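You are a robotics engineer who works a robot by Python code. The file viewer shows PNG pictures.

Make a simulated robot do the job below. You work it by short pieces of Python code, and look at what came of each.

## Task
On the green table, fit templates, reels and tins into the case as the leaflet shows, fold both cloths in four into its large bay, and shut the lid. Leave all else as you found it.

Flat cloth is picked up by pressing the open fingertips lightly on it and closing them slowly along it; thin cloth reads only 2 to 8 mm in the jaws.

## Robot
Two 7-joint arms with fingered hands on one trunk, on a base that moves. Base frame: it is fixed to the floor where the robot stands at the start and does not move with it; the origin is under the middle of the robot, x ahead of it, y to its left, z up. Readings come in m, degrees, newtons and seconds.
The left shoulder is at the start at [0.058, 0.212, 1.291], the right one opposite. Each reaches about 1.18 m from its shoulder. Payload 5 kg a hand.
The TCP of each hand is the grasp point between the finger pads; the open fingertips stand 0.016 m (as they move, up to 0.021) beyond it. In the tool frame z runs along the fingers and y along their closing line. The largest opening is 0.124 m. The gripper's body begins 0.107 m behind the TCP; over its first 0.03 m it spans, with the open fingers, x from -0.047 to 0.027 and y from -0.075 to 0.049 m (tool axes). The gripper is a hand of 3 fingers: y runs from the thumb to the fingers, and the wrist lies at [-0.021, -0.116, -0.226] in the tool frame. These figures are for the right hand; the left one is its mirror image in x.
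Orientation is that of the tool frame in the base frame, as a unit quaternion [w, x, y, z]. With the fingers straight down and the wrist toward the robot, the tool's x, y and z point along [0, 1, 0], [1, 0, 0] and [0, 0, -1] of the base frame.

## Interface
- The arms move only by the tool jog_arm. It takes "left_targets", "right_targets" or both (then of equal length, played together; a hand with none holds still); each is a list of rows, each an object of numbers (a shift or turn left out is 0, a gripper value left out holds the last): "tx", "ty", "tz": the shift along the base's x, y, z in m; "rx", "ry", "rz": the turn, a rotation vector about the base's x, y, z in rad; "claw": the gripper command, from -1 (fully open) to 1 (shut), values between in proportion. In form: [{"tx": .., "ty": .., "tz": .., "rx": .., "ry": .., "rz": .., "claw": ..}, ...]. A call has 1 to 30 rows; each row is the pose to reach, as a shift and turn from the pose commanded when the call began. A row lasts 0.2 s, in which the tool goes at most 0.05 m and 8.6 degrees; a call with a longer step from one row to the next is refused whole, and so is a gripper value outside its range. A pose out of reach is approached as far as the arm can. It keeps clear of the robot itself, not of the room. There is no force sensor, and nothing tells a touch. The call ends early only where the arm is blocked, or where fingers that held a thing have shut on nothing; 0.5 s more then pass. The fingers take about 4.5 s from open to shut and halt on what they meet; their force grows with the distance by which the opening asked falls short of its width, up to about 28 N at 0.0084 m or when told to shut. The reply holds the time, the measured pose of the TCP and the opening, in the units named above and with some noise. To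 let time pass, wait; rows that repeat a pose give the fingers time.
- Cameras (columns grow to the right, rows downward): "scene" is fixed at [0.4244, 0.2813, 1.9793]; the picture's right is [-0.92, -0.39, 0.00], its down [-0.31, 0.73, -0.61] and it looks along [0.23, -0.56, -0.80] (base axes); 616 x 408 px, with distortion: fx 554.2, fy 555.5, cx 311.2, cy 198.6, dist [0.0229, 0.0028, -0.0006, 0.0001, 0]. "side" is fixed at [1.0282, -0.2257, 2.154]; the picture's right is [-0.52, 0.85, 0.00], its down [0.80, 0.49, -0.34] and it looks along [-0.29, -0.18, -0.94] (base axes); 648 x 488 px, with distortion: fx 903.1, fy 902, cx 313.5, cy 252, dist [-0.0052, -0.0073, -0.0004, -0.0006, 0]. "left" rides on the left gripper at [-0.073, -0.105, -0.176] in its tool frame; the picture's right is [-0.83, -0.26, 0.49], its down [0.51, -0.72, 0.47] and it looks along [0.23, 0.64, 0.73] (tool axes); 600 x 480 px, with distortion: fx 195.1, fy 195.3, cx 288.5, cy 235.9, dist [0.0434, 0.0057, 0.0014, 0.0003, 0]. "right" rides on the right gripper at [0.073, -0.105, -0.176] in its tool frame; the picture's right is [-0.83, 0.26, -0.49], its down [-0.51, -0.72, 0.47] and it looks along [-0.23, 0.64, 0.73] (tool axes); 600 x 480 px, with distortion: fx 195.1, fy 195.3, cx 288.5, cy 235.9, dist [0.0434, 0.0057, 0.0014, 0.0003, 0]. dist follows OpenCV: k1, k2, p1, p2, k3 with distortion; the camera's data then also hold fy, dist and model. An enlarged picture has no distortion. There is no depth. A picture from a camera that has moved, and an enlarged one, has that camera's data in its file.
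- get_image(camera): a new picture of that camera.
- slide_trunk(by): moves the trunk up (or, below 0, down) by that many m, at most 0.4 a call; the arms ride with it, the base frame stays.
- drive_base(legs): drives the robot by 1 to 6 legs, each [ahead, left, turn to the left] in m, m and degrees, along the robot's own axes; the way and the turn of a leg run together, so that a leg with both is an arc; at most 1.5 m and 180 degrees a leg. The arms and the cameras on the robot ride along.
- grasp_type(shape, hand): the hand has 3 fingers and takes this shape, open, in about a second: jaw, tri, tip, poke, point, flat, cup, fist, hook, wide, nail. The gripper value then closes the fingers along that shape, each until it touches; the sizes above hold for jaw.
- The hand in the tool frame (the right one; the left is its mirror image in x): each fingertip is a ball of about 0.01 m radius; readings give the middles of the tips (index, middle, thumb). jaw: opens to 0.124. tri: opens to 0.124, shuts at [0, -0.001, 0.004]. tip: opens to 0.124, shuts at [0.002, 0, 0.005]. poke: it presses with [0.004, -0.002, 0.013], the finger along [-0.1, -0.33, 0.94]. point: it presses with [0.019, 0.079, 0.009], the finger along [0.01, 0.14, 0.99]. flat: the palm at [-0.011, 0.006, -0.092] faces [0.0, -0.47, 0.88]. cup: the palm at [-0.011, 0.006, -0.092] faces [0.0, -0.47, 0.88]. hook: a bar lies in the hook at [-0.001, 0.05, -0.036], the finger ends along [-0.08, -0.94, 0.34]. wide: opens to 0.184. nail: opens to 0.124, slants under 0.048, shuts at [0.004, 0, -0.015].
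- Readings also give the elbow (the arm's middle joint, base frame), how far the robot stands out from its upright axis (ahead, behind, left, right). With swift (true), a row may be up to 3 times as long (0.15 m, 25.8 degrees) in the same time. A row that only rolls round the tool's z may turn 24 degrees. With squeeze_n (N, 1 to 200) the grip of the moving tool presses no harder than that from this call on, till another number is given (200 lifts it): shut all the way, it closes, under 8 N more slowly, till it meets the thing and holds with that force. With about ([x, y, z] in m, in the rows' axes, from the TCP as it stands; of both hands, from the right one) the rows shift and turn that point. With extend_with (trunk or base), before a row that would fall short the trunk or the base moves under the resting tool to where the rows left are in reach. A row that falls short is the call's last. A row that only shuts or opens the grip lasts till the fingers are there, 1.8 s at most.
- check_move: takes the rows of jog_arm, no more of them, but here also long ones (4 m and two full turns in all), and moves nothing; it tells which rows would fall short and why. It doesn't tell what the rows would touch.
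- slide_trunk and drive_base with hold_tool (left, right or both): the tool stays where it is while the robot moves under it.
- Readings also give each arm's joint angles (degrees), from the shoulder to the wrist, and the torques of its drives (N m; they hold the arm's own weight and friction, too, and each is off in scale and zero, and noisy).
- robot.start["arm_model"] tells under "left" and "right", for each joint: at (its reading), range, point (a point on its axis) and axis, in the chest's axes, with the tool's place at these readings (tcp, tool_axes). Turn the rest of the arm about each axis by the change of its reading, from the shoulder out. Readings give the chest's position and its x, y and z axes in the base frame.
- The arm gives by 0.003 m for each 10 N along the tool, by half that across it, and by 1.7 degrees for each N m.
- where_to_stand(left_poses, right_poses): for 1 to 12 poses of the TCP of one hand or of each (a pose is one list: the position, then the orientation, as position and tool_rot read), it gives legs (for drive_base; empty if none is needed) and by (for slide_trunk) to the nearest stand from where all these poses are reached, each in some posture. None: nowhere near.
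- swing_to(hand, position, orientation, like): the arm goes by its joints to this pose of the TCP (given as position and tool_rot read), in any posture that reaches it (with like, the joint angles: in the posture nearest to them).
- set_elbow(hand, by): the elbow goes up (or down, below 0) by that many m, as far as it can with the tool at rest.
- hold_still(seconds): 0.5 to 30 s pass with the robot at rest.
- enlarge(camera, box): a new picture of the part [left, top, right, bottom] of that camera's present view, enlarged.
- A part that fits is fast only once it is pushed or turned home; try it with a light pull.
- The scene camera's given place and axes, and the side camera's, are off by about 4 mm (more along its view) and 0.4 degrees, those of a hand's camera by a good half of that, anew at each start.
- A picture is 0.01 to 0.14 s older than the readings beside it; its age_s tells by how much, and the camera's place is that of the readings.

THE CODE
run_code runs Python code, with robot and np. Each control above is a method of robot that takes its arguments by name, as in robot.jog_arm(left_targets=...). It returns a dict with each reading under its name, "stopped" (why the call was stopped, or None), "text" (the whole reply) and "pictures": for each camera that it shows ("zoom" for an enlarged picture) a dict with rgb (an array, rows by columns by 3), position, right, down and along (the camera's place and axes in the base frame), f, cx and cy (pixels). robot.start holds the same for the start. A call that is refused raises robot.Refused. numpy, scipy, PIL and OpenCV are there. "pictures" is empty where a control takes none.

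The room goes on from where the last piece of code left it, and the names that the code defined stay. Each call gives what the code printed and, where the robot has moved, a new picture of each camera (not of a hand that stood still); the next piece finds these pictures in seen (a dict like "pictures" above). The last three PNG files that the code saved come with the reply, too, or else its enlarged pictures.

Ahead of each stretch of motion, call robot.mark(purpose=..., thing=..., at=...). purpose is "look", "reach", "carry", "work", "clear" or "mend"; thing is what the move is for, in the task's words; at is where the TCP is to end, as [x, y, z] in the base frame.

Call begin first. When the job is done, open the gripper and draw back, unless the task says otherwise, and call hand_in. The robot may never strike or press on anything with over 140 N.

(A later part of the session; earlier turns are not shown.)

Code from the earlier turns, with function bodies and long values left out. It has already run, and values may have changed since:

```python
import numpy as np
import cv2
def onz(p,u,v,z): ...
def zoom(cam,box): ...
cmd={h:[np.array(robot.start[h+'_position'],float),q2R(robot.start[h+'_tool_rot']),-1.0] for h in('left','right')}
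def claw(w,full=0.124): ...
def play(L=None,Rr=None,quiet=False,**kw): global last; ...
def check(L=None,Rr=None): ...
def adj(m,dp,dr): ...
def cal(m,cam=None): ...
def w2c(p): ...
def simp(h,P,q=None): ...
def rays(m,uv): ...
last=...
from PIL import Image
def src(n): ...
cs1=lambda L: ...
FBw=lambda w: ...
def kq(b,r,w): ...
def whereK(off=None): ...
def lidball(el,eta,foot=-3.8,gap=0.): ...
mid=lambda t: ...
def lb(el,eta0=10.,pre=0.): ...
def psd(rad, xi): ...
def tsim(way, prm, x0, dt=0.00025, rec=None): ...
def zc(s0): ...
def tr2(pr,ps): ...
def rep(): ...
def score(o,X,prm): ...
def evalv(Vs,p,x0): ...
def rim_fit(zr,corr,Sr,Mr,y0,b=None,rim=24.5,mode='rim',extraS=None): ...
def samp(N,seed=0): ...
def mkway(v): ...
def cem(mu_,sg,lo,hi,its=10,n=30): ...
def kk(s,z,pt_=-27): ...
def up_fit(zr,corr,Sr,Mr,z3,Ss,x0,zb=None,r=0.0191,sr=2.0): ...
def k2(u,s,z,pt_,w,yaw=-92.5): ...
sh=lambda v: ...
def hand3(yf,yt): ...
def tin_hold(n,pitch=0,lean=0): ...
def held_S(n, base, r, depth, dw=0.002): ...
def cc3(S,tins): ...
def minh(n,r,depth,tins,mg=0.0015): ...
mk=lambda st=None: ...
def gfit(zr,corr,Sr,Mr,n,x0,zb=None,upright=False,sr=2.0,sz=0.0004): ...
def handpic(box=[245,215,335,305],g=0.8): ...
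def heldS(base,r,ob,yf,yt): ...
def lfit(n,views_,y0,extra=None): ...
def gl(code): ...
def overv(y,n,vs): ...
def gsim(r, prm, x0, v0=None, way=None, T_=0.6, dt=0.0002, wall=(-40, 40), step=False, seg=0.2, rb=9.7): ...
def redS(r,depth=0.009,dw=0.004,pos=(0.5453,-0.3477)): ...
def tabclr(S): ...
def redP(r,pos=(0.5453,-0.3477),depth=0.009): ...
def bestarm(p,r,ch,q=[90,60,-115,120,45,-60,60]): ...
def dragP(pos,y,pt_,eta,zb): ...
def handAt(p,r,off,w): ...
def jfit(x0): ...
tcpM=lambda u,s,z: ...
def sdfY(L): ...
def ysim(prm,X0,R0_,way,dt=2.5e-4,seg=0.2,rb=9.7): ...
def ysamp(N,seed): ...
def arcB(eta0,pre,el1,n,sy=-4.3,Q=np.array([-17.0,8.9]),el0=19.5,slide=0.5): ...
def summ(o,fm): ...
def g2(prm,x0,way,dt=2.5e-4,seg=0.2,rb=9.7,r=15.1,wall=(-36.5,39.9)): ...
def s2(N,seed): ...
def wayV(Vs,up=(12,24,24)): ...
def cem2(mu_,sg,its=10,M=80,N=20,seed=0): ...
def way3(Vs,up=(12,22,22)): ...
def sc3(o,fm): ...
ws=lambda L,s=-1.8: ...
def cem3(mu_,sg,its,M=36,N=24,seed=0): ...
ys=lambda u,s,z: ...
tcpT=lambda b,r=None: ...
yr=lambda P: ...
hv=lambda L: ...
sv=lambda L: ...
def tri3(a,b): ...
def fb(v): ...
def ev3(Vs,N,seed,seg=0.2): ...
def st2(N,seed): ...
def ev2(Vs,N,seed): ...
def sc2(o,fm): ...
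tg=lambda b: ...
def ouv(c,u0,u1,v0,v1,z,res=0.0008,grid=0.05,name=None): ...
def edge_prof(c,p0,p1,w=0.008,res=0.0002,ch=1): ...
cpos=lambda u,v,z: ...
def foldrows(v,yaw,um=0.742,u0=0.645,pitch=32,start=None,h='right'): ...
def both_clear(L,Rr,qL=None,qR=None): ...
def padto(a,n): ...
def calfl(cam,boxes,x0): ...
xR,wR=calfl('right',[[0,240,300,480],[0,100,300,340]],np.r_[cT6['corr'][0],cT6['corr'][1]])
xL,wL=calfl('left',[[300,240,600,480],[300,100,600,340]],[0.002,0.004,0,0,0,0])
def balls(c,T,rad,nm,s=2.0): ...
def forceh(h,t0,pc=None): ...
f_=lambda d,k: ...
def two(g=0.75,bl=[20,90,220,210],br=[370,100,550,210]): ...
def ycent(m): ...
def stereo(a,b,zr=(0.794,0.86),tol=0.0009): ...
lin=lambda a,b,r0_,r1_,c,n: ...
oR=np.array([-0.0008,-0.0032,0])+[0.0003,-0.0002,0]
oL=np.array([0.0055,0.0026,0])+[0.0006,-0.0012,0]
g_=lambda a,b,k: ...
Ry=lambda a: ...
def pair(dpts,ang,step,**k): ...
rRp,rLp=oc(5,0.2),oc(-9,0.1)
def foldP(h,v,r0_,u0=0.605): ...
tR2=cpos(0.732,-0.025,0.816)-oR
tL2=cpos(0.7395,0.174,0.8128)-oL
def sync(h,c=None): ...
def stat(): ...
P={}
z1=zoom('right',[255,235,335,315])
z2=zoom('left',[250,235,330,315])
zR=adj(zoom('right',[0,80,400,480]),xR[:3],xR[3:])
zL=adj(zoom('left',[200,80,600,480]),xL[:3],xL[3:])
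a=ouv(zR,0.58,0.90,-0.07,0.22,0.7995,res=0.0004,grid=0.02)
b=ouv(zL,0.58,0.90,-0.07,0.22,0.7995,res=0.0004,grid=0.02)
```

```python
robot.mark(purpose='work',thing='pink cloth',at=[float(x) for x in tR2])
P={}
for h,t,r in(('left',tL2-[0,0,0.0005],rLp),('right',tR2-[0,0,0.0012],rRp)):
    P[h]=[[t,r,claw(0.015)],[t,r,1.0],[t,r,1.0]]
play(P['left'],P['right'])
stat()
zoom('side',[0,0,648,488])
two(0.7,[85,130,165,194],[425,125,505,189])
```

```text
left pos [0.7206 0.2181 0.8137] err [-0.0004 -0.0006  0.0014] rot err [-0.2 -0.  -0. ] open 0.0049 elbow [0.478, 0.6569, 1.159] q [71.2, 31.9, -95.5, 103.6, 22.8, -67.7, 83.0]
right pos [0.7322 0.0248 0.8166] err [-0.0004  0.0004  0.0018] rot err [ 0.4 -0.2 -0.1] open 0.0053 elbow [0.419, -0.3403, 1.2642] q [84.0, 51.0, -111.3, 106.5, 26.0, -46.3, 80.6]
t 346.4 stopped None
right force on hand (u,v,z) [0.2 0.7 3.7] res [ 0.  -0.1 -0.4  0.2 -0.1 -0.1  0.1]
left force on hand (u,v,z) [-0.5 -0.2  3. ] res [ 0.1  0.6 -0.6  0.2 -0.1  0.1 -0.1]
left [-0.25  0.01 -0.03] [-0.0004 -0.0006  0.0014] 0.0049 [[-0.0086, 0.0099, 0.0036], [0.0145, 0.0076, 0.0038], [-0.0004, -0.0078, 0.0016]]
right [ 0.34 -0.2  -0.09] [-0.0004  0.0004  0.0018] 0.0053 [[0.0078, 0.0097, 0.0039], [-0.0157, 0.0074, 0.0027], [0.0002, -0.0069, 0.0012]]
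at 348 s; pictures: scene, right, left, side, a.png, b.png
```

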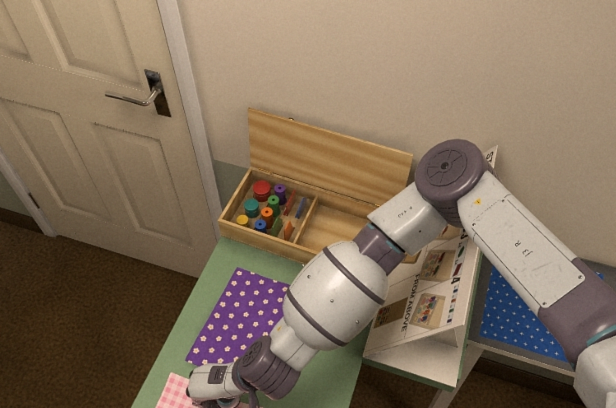

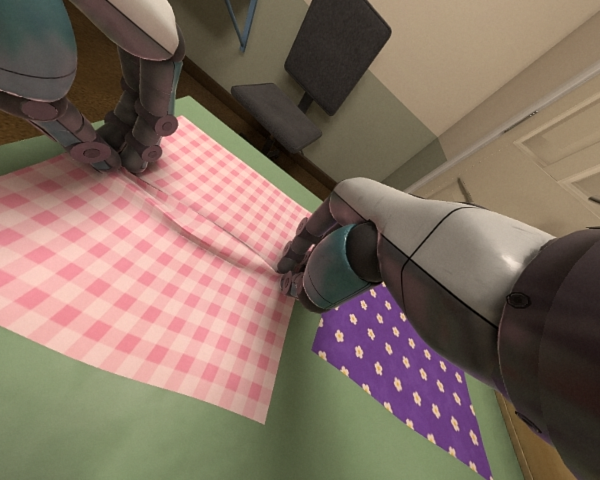

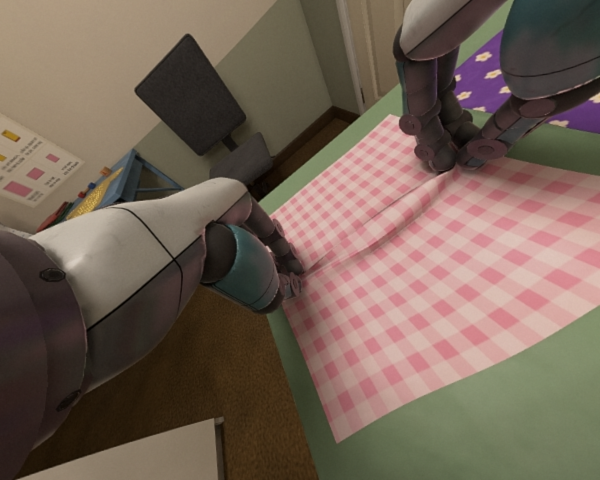

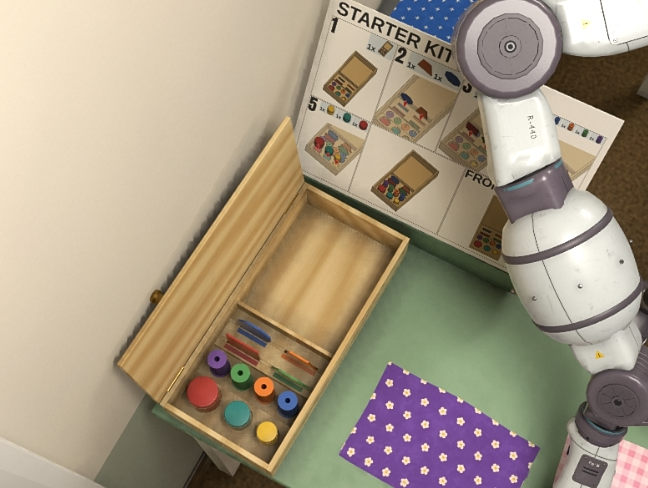

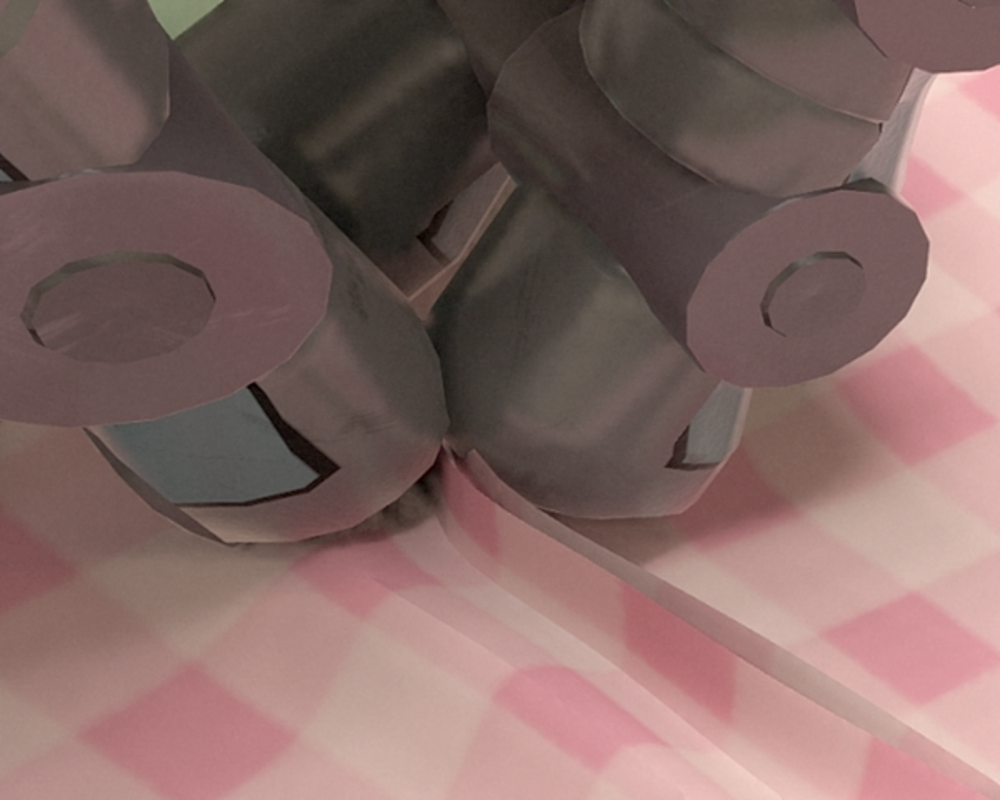

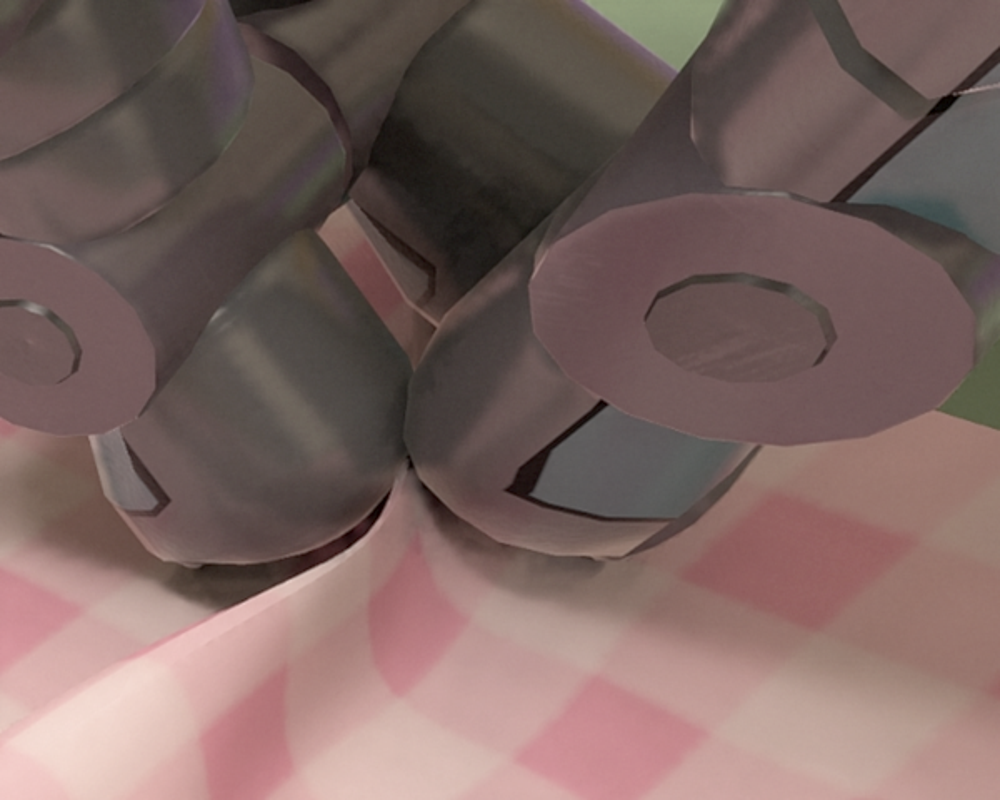

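```python
robot.mark(purpose='work',thing='pink cloth',at=[float(x) for x in tR2+[0,0,0.03]])
L,Rr=pair([[0,0,0.032]],0,0.009,slow0=0.004,slow1=0.008)
print(len(L))
play(L,Rr)
stat()
zoom('side',[0,0,648,488])
two()
```

```text
5
left pos [0.7211 0.2191 0.8446] err [0.0001 0.0004 0.0003] rot err [-0.1 -0.  -0. ] open 0.0028 elbow [0.4829, 0.6639, 1.173] q [73.3, 32.8, -94.7, 106.5, 25.0, -70.1, 82.4]
right pos [0.7333 0.024  0.8471] err [ 0.0007 -0.0004  0.0003] rot err [ 0.2 -0.2 -0.1] open 0.0046 elbow [0.4171, -0.3471, 1.2832] q [87.4, 52.3, -111.8, 109.2, 28.9, -47.8, 79.2]
t 349.8 stopped None
right force on hand (u,v,z) [-0.5 -0.6  1.8] res [ 0.3 -0.2 -0.6  0.1 -0.1 -0.   0. ]
left force on hand (u,v,z) [-0.2  1.5  3.2] res [-0.   0.9 -0.2  0.2 -0.   0.2 -0.3]
left [-0.09 -0.01 -0.03] [0.0001 0.0004 0.0003] 0.0028 [[-0.0088, 0.0082, 0.0037], [0.017, 0.007, 0.003], [-0.0004, -0.0078, 0.0016]]
right [ 0.18 -0.2  -0.09] [ 0.0007 -0.0004  0.0003] 0.0046 [[0.0089, 0.0094, 0.0037], [-0.0161, 0.0066, 0.0031], [-0.0016, -0.0056, 0.0007]]
at 351 s; pictures: scene, right, left, side, a.png, b.png
```

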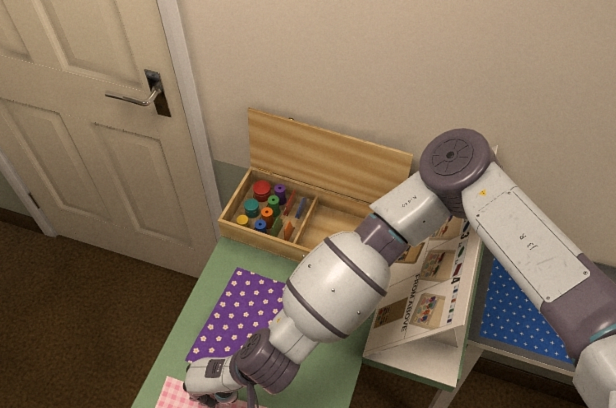

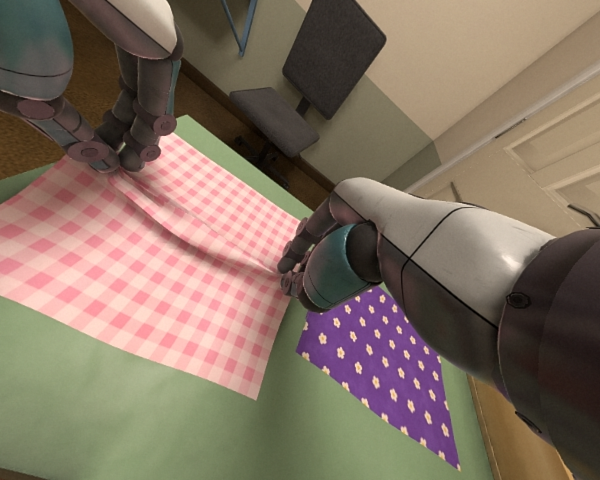

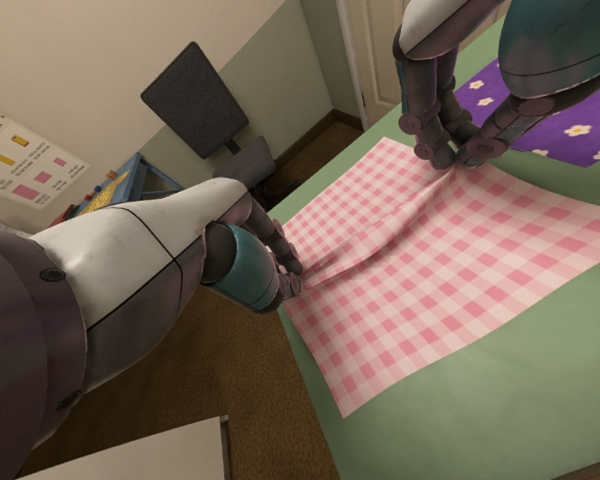

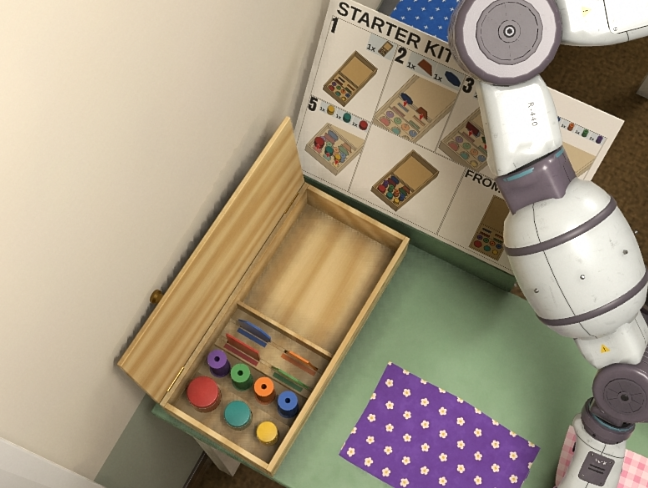

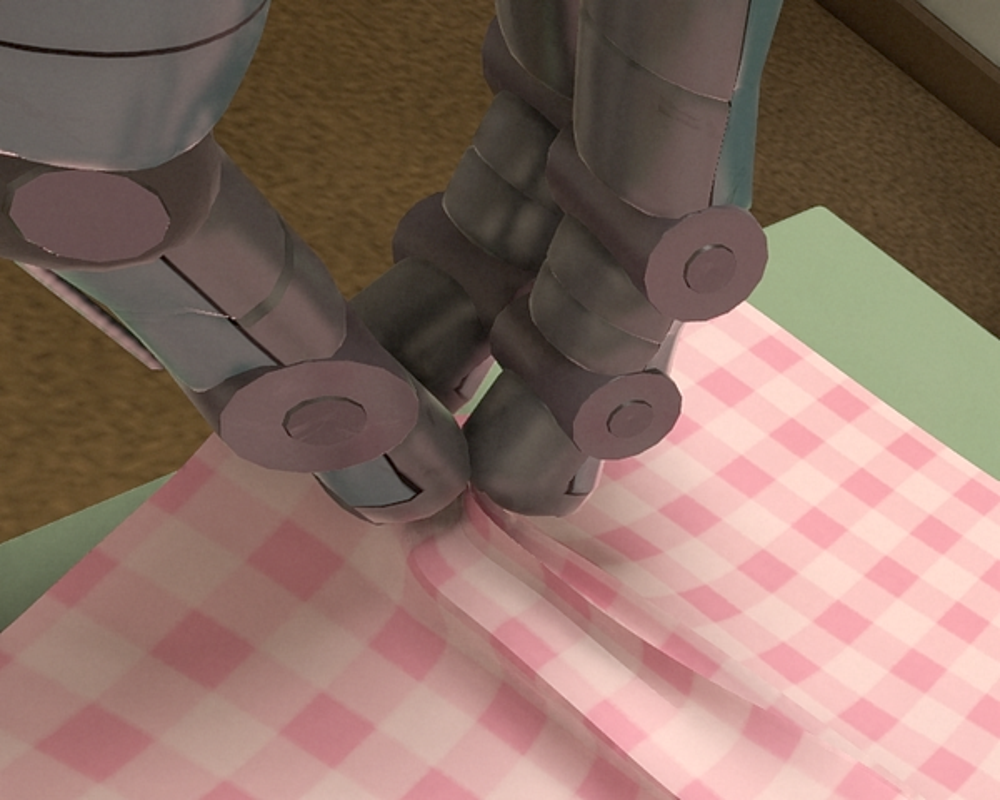

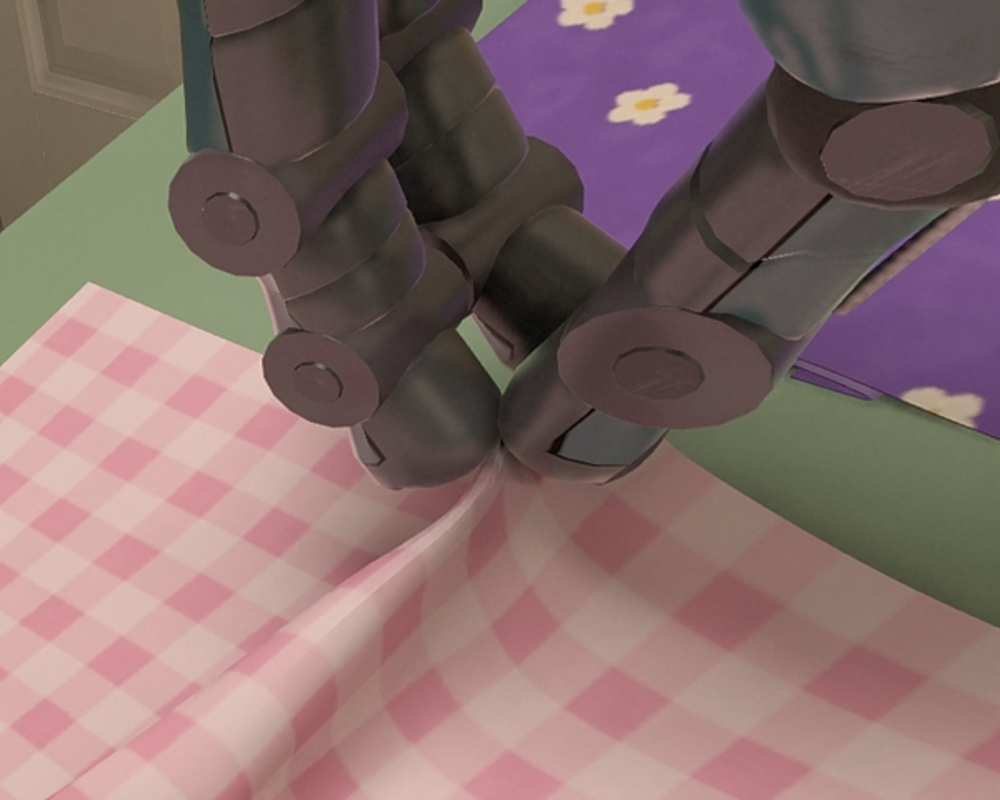

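```python
pR=w2c(cmd['right'][0]);print(pR,w2c(cmd['left'][0]))
L,Rr=pair([[-0.012,0,0.095],[-0.12,0,0.128]],8,0.02,slow0=0.008,slow1=0.006,rad=0.05)
print(len(L));check(L,Rr);simp('left',L);simp('right',Rr);both_clear(L,Rr);
```

```text
[ 0.7327 -0.0216  0.8468] [0.7333 0.173  0.8443]
12
every row is in reach
left fingertips at the last pose, as now bent (base frame): [[0.608, 0.201, 0.968], [0.609, 0.226, 0.969], [0.593, 0.212, 0.972]]
right fingertips at the last pose, as now bent (base frame): [[0.621, 0.027, 0.971], [0.622, 0.002, 0.972], [0.607, 0.015, 0.976]]
sim left clear [0.735 0.344 0.693 0.174] at [ 0 11  0  0] of 12 margin 18 j4 err 0.0001 q [ 80.  36. -90. 126.  41. -87.  86.]
sim right clear [0.128 0.083 0.253 0.186] at [11  0  0  0] of 12 margin 14 j4 err 0.0000 q [ 100.   63. -112.  130.   46.  -61.   73.]
arms apart 0.031 at row 10 spheres [20. 20.]
at 351 s; pictures: scene, side
```

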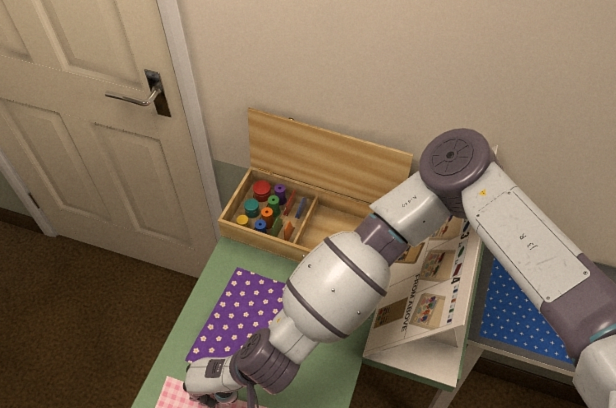

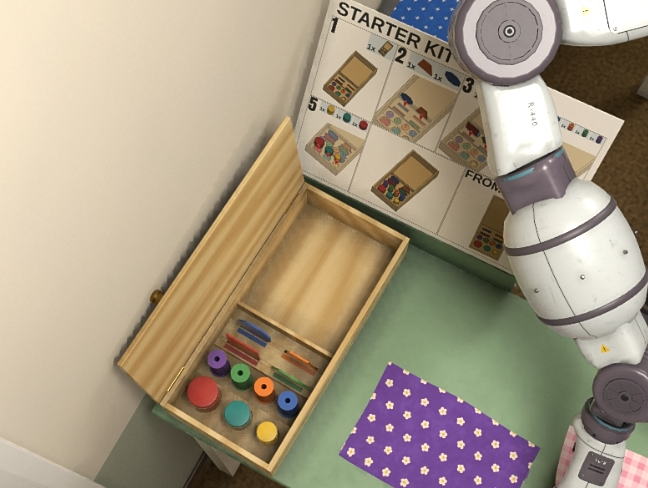

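```python
robot.mark(purpose='work',thing='pink cloth',at=[float(x) for x in Rr[-1][0]])
play(L,Rr)
print(last['left_opening'],last['right_opening'])
zoom('side',[0,0,648,488])
two(0.75,[0,120,340,420],[260,120,600,420])
```

```text
left pos [0.6021 0.2109 0.9733] err [ 0.0008 -0.0003  0.001 ] rot err [-0.  -0.2 -0. ] open 0.0028 elbow [0.4889, 0.6871, 1.222] q [79.4, 36.1, -89.8, 126.5, 40.3, -86.7, 86.2]
right pos [0.613  0.0167 0.9761] err [ 0.0001 -0.0002  0.0013] rot err [ 0.2 -0.1 -0.2] open 0.0046 elbow [0.3531, -0.4008, 1.351] q [99.7, 63.3, -111.9, 130.3, 46.3, -60.8, 72.6]
t 354.4 stopped None
0.0028 0.0046
at 356 s; pictures: scene, right, left, side, a.png, b.png
```

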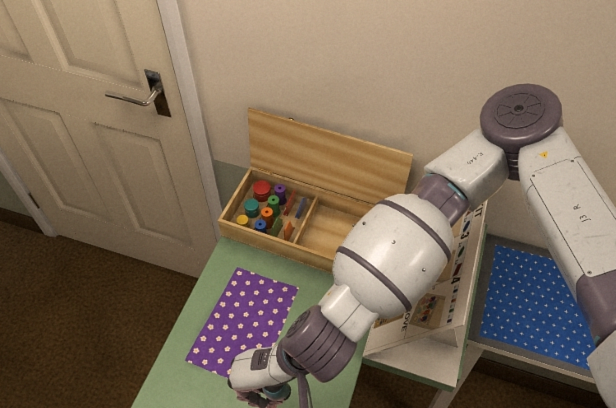

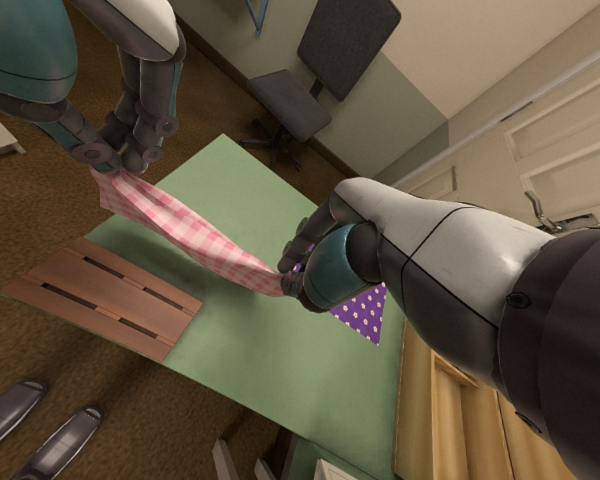

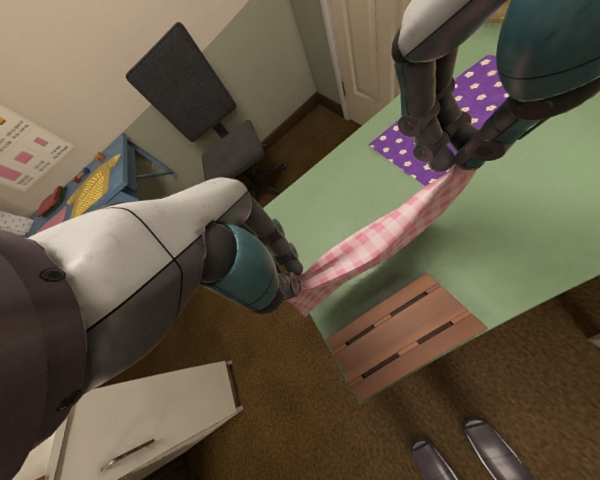

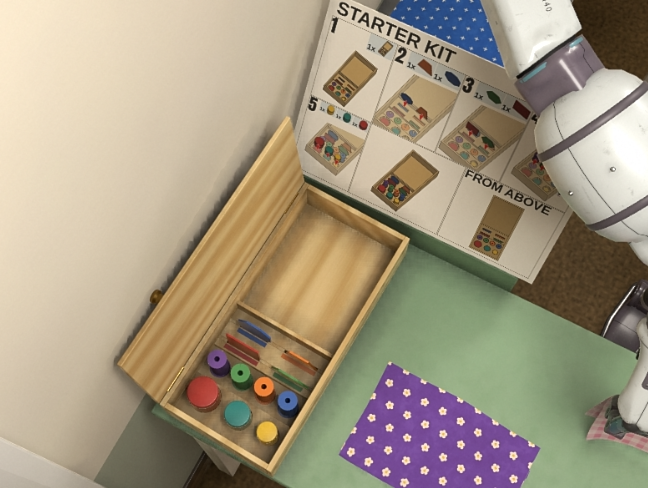

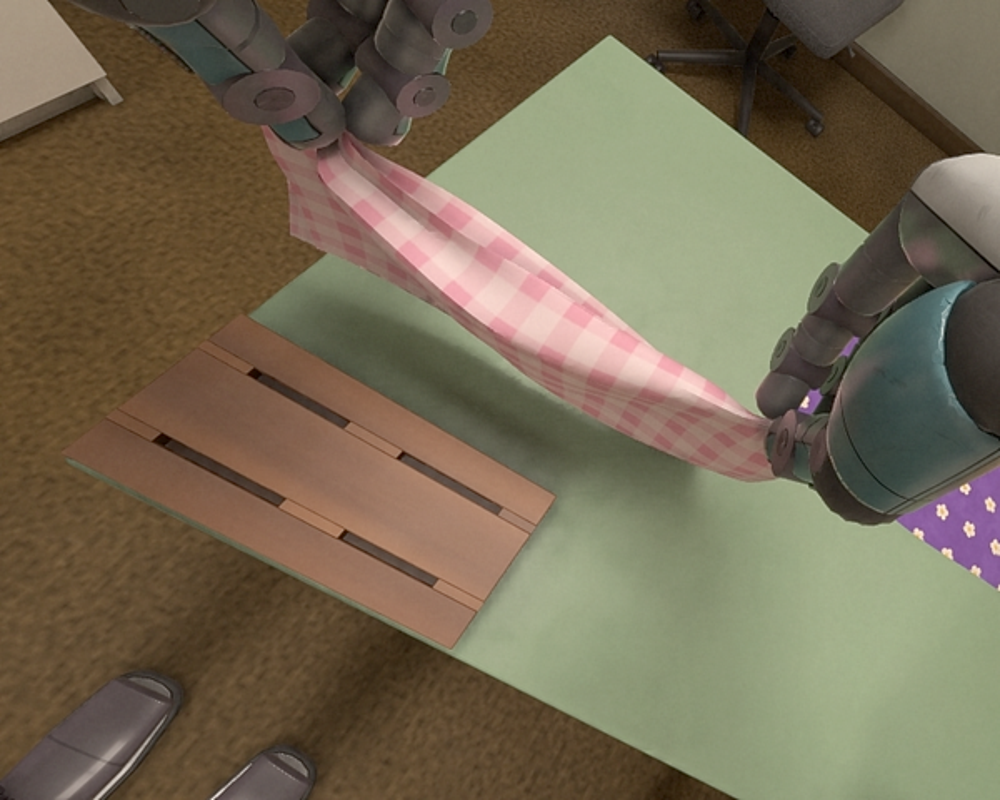

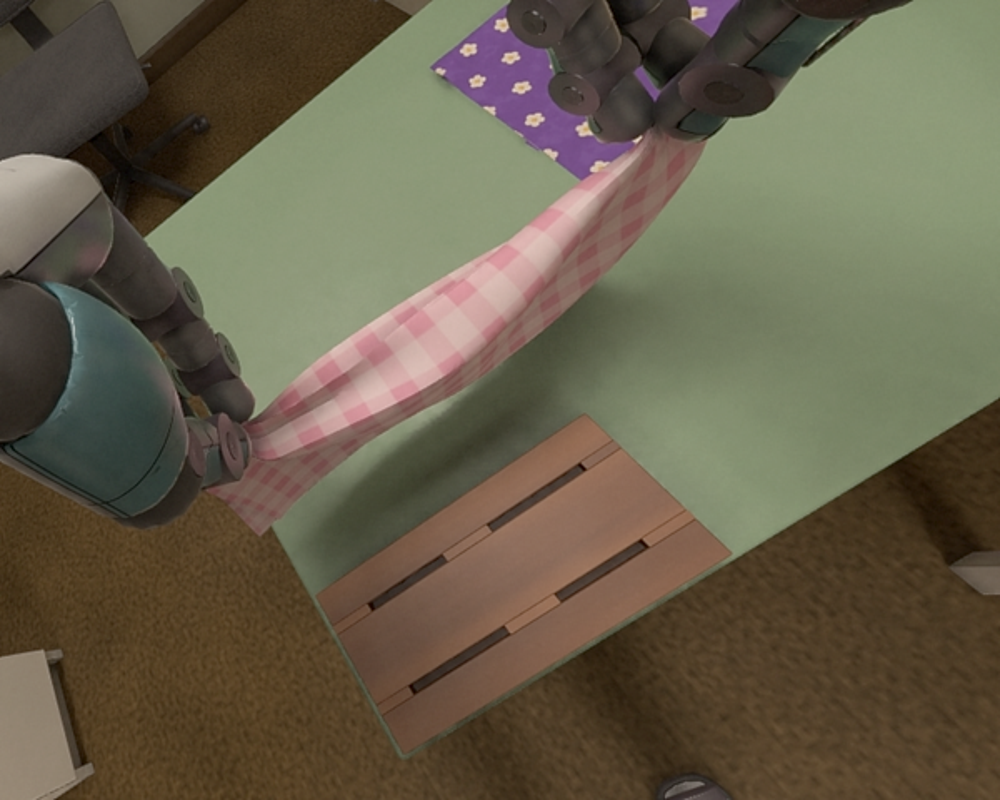

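```python
zs=cal(zoom('side',[560,370,648,470]),'side');zc=cal(zoom('scene',[215,340,325,408]),'scene')
zR=adj(zoom('right',[70,150,170,250]),xR[:3],xR[3:]);zL=adj(zoom('left',[265,240,365,340]),xL[:3],xL[3:])
def sv(z,n,g=0.8): Image.fromarray((255*(z['rgb']/255.)**g).astype(np.uint8)).save(n);print(n,z['rgb'].shape)
sv(zs,'a.png');sv(zR,'b.png');sv(zL,'c.png')
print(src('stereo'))
```

```text
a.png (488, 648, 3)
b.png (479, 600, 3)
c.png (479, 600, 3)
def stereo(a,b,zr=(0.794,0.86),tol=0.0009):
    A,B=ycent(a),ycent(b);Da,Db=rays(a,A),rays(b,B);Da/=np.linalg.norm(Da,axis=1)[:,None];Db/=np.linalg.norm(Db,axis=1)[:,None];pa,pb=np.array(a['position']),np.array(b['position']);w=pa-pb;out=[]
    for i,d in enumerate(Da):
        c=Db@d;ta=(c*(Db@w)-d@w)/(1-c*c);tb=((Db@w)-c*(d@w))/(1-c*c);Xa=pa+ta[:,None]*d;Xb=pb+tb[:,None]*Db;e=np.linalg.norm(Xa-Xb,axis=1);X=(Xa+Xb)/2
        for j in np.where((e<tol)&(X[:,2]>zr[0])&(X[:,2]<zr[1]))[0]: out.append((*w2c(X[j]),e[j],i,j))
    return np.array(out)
at 361 s; pictures: a.png, b.png, c.png
```

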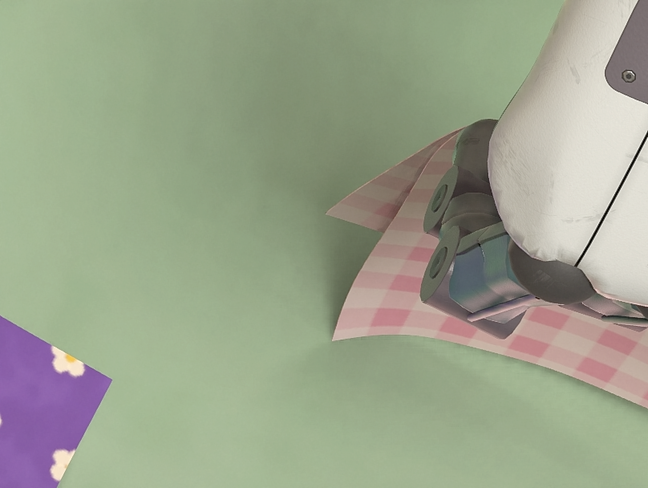

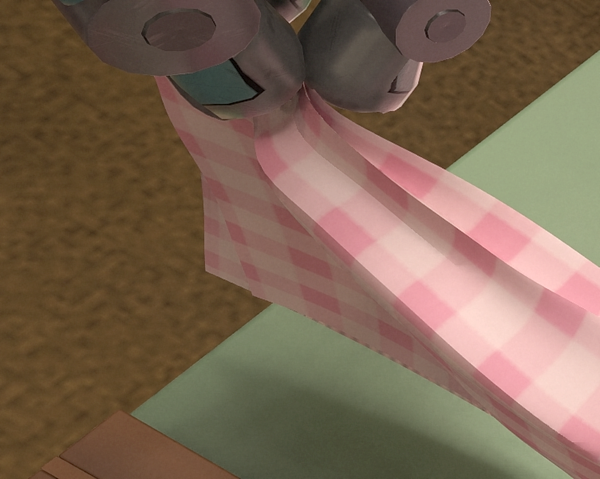

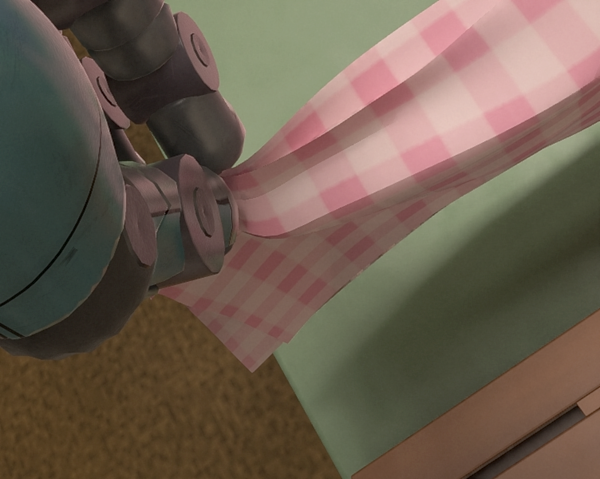

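```python
def tri2(a,pa_,b,pb_):
    da=rays(a,np.array([pa_],float))[0];db=rays(b,np.array([pb_],float))[0];da/=np.linalg.norm(da);db/=np.linalg.norm(db);A=np.array(a['position']);B=np.array(b['position']);w=A-B;c=da@db
    ta=(c*(db@w)-da@w)/(1-c*c);tb=(db@w-c*(da@w))/(1-c*c);Xa,Xb=A+ta*da,B+tb*db;return w2c((Xa+Xb)/2).round(4),round(np.linalg.norm(Xa-Xb),4)
print('left corner 1',tri2(zR,(205,270),zL,(251,373)))
print('left corner 2',tri2(zR,(252,295),zL,(288,341)))
for px in((326,213),(332,341)):
    print(px,[w2c(onz(zs,np.array([px],float),z)[0]).round(4) for z in(0.80,0.82,0.84)])
print(w2c(cmd['right'][0]+oR),w2c(cmd['left'][0]+oL))
sv(zc,'a.png')
zR2=adj(zoom('right',[215,230,315,330]),xR[:3],xR[3:]);zL2=adj(zoom('left',[400,140,500,240]),xL[:3],xL[3:]);sv(zR2,'b.png');sv(zL2,'c.png')
```

```text
left corner 1 (array([0.6088, 0.2252, 0.8272]), np.float64(0.0025))
left corner 2 (array([0.6066, 0.2042, 0.8415]), np.float64(0.0031))
Traceback (most recent call last):
  File "code325", line 7, in <module>
    print(px,[w2c(onz(zs,np.array([px],float),z)[0]).round(4) for z in(0.80,0.82,0.84)])
                  ~~~^^^^^^^^^^^^^^^^^^^^^^^^^^^
TypeError: onz() missing 1 required positional argument: 'z'
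at 361 s; pictures: none, as the robot has not moved
```

```python
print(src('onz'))
def onp(c,px,z):
    d=rays(c,np.array([px],float))[0];p=np.array(c['position']);return w2c(p+d*(z-p[2])/d[2]).round(4)
for px in((326,213),(332,341)):
    print(px,[onp(zs,px,z) for z in(0.80,0.82,0.84)])
print(w2c(cmd['right'][0]+oR),w2c(cmd['left'][0]+oL))
sv(zc,'a.png')
zR2=adj(zoom('right',[215,230,315,330]),xR[:3],xR[3:]);zL2=adj(zoom('left',[400,140,500,240]),xL[:3],xL[3:]);sv(zR2,'b.png');sv(zL2,'c.png')
```

```text
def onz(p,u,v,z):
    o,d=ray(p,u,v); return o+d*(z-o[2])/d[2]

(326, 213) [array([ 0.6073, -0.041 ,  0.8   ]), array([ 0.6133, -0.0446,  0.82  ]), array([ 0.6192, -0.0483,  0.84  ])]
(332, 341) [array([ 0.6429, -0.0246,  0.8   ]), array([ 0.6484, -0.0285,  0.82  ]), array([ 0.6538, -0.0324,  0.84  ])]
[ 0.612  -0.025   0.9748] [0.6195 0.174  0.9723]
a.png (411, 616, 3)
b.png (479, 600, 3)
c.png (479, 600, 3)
at 365 s; pictures: a.png, b.png, c.png
```

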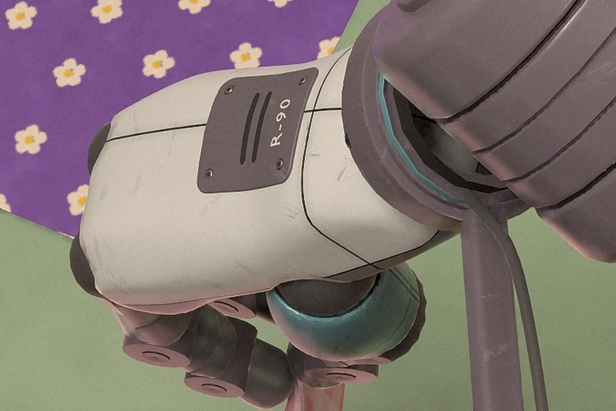

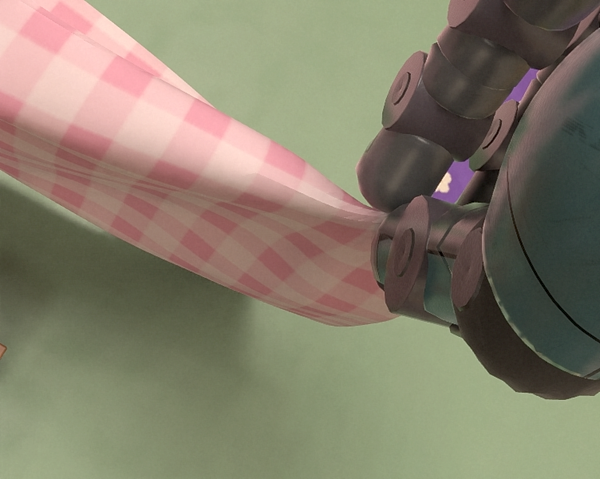

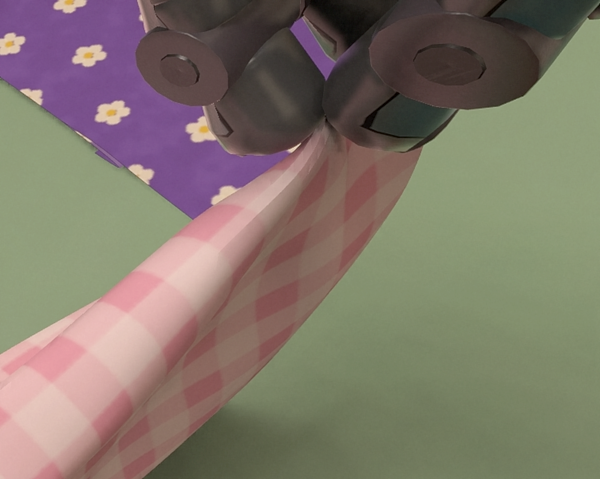

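```python
def tp(h,u,v,z): return cpos(u,v,z)-(oR if h=='right' else oL)
def tr(h): return w2c(cmd[h][0]+(oR if h=='right' else oL))
print(tr('right'),tr('left'),np.linalg.norm(tr('right')-tr('left')))
a=tp('right',0.603,-0.011,0.993);b=tp('left',0.607,0.1845,0.958)
print(np.linalg.norm((a+oR)-(b+oL)))
L=lin(cmd['left'][0],b,cmd['left'][1],cmd['left'][1],1.0,4);Rr=lin(cmd['right'][0],a,cmd['right'][1],cmd['right'][1],1.0,4)
simp('left',L);simp('right',Rr);both_clear(L,Rr)
robot.mark(purpose='work',thing='pink cloth',at=[float(x) for x in a])
play(L,Rr)
zs=cal(zoom('side',[560,370,648,470]),'side');sv(zs,'a.png')
zR=adj(zoom('right',[60,130,320,338]),xR[:3],xR[3:]);zL=adj(zoom('left',[255,140,515,348]),xL[:3],xL[3:]);sv(zR,'b.png');sv(zL,'c.png')
```

```text
[ 0.612  -0.025   0.9748] [0.6195 0.174  0.9723] 0.19915697326480944
0.19864855901818168
sim left clear [0.738 0.344 0.708 0.283] at [0 0 0 3] of 4 margin 16 j4 err 0.0000 q [ 78.  37. -91. 128.  38. -86.  87.]
sim right clear [0.129 0.112 0.297 0.314] at [0 0 0 0] of 4 margin 12 j4 err 0.0001 q [ 101.   62. -111.  132.   48.  -63.   74.]
arms apart 0.031 at row 0 spheres [20. 20.]
left pos [0.5883 0.2212 0.9594] err [0.0002 0.0004 0.0014] rot err [-0.2 -0.2  0.1] open 0.0028 elbow [0.4801, 0.6971, 1.219] q [78.4, 37.5, -91.5, 128.0, 38.4, -85.9, 87.2]
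right pos [0.6025 0.0304 0.994 ] err [-0.0005  0.0001  0.001 ] rot err [ 0.2 -0.2 -0.2] open 0.0046 elbow [0.3579, -0.3979, 1.3559] q [100.4, 62.6, -110.9, 132.5, 47.4, -63.3, 74.0]
t 367.0 stopped None
a.png (488, 648, 3)
b.png (479, 600, 3)
c.png (479, 600, 3)
at 368 s; pictures: scene, right, left, side, a.png, b.png, c.png
```

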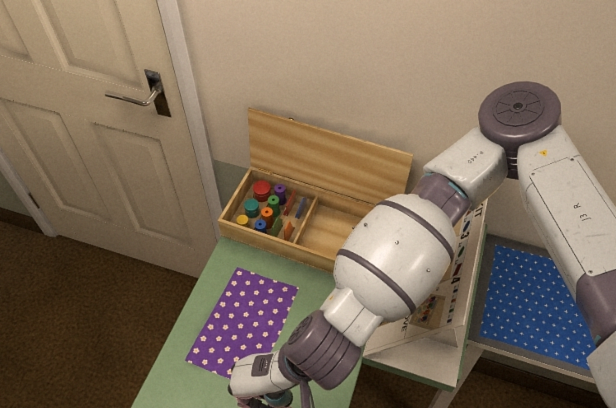

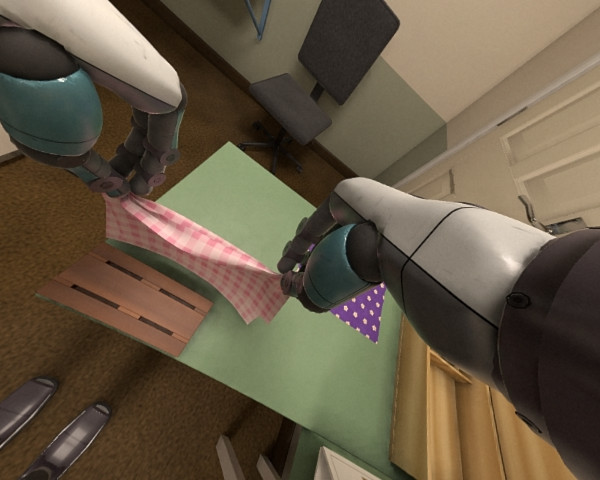

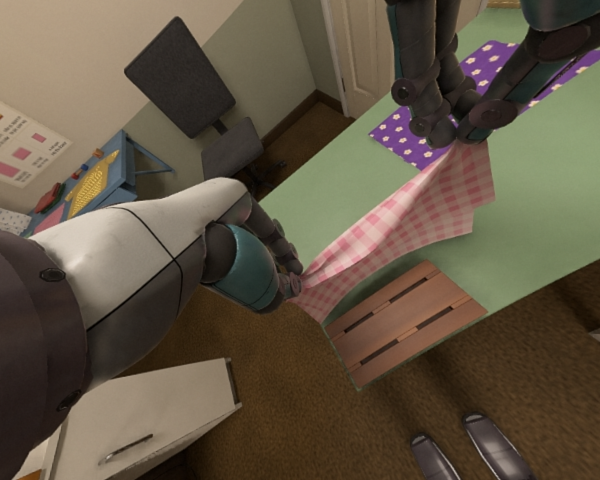

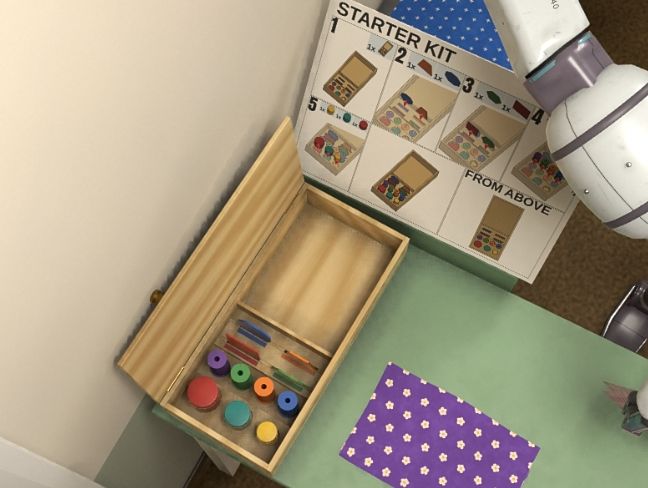

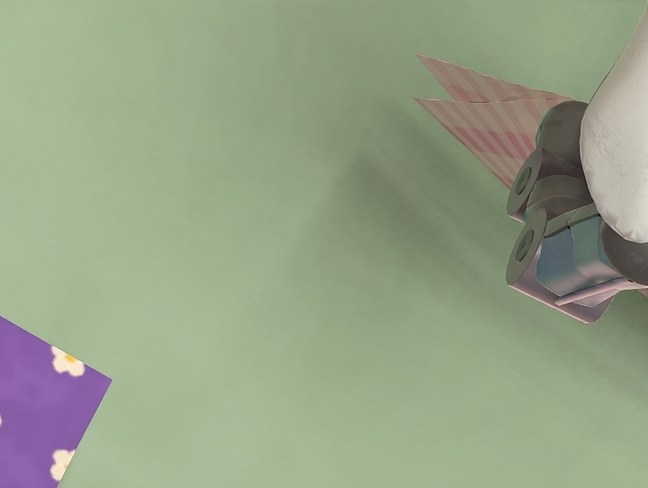

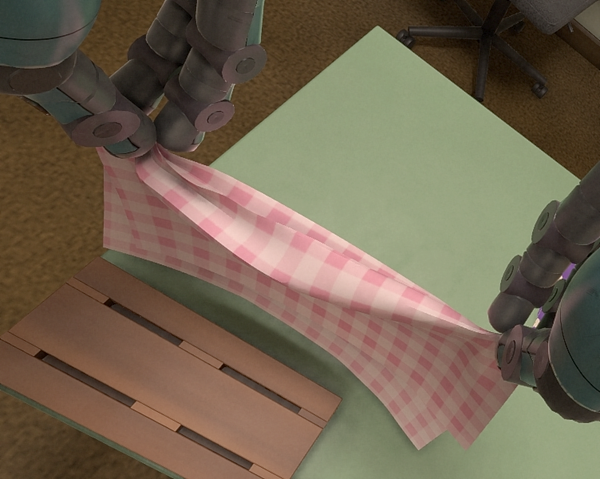

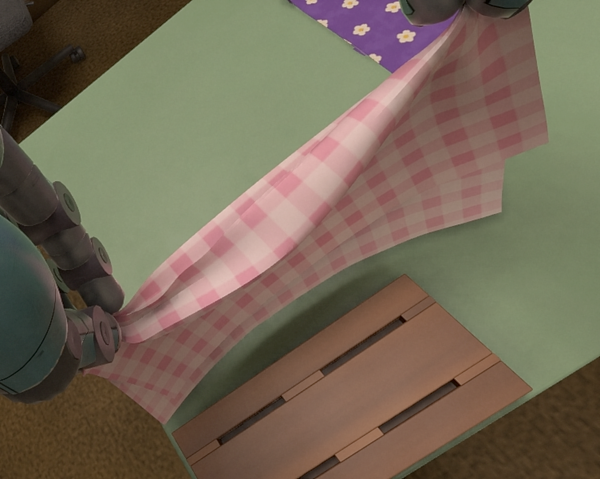

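```python
print('far right',tri2(zR,(418,450),zL,(502,212)))
print('near right',tri2(zR,(467,448),zL,(549,142)))
print('left',tri2(zR,(104,247),zL,(164,424)))
print([onp(zs,(416,98),z) for z in(0.80,0.81,0.82)],[onp(zs,(417,55),z) for z in(0.84,0.85,0.86)])
print(tr('right'),tr('left'))
# hem profile of the far layer by epipolar matching of its outline
hR=np.array([(104,247),(130,251),(165,263),(200,279),(250,300),(290,325),(340,360),(380,407),(418,450)],float)
hL=np.array([(164,424),(190,392),(215,362),(250,328),(290,303),(330,278),(370,255),(410,239),(455,226),(502,212)],float)
hLd=np.concatenate([np.linspace(a,b,20,endpoint=False) for a,b in zip(hL[:-1],hL[1:])]+[hL[-1:]])
for p in hR:
    o=[tri2(zR,p,zL,q) for q in hLd];i=int(np.argmin([x[1] for x in o]));print(p,o[i])
```

```text
far right (array([ 0.5647, -0.0388,  0.8045]), np.float64(0.005))
near right (array([ 0.573 , -0.0548,  0.861 ]), np.float64(0.0024))
left (array([0.5733, 0.2167, 0.8143]), np.float64(0.0041))
[array([ 0.5607, -0.0296,  0.8   ]), array([ 0.5641, -0.0315,  0.81  ]), array([ 0.5674, -0.0335,  0.82  ])] [array([ 0.5616, -0.0419,  0.84  ]), array([ 0.565 , -0.0438,  0.85  ]), array([ 0.5684, -0.0456,  0.86  ])]
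[ 0.603 -0.011  0.993] [0.607  0.1845 0.958 ]
[104. 247.] (array([0.5346, 0.1053, 1.0649]), np.float64(0.0))
[130. 251.] (array([0.5391, 0.108 , 1.0486]), np.float64(0.0))
[165. 263.] (array([0.5455, 0.1098, 1.0222]), np.float64(0.0))
[200. 279.] (array([0.5517, 0.1073, 0.9951]), np.float64(0.0))
[250. 300.] (array([0.5704, 0.1057, 0.9138]), np.float64(0.0))
[290. 325.] (array([ 0.3844, -0.0168,  1.8586]), np.float64(0.0001))
[340. 360.] (array([0.5774, 0.0492, 0.8646]), np.float64(0.0002))
[380. 407.] (array([0.5656, 0.0114, 0.865 ]), np.float64(0.0002))
[418. 450.] (array([ 0.5647, -0.0388,  0.8045]), np.float64(0.005))
at 368 s; pictures: none, as the robot has not moved
```

```python
L,Rr=pair([[0.030,0,-0.008],[0.044,0.002,-0.035],[0.053,0.005,-0.066]],2,0.012,slow0=0.006,slow1=0.007,rad=0.02)
print(len(L));simp('left',L);simp('right',Rr)
robot.mark(purpose='work',thing='pink cloth',at=[float(x) for x in Rr[-1][0]])
play(L,Rr)
def lookp(bR=[20,130,340,386],bL=[260,130,580,386]):
    global zs,zR,zL
    zs=cal(zoom('side',[540,350,648,488]),'side');sv(zs,'a.png')
    zR=adj(zoom('right',bR),xR[:3],xR[3:]);zL=adj(zoom('left',bL),xL[:3],xL[3:])
    for z,n in((zR,'b.png'),(zL,'c.png')): Image.fromarray((255*(z['rgb']/255.)**0.8).astype(np.uint8)).resize((1200,2*z['rgb'].shape[0]),Image.BICUBIC).save(n)
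    print(tr('right'),tr('left'),last['right_opening'],last['left_opening'])
lookp()
```

```text
9
sim left clear [0.746 0.346 0.714 0.226] at [1 0 8 8] of 9 margin 17 j4 err 0.0001 q [ 76.  37. -93. 117.  38. -77.  82.]
sim right clear [0.133 0.115 0.28  0.267] at [0 8 8 8] of 9 margin 13 j4 err 0.0001 q [  96.   56. -112.  121.   47.  -58.   72.]
left pos [0.6408 0.2291 0.8933] err [ 0.0001 -0.0001  0.0013] rot err [ 0.  -0.1 -0.1] open 0.0028 elbow [0.475, 0.693, 1.1979] q [75.5, 36.8, -92.6, 116.9, 37.8, -77.0, 81.6]
right pos [0.6561 0.0384 0.9284] err [ 0.0005 -0.0002  0.0014] rot err [ 0.1 -0.2 -0.1] open 0.0046 elbow [0.4009, -0.367, 1.331] q [95.7, 56.0, -111.7, 121.0, 46.9, -57.8, 72.4]
t 371.1 stopped None
a.png (488, 648, 3)
[ 0.656 -0.006  0.927] [0.66   0.1895 0.892 ] 0.0046 0.0028
at 372 s; pictures: scene, right, left, side, a.png, b.png, c.png
```

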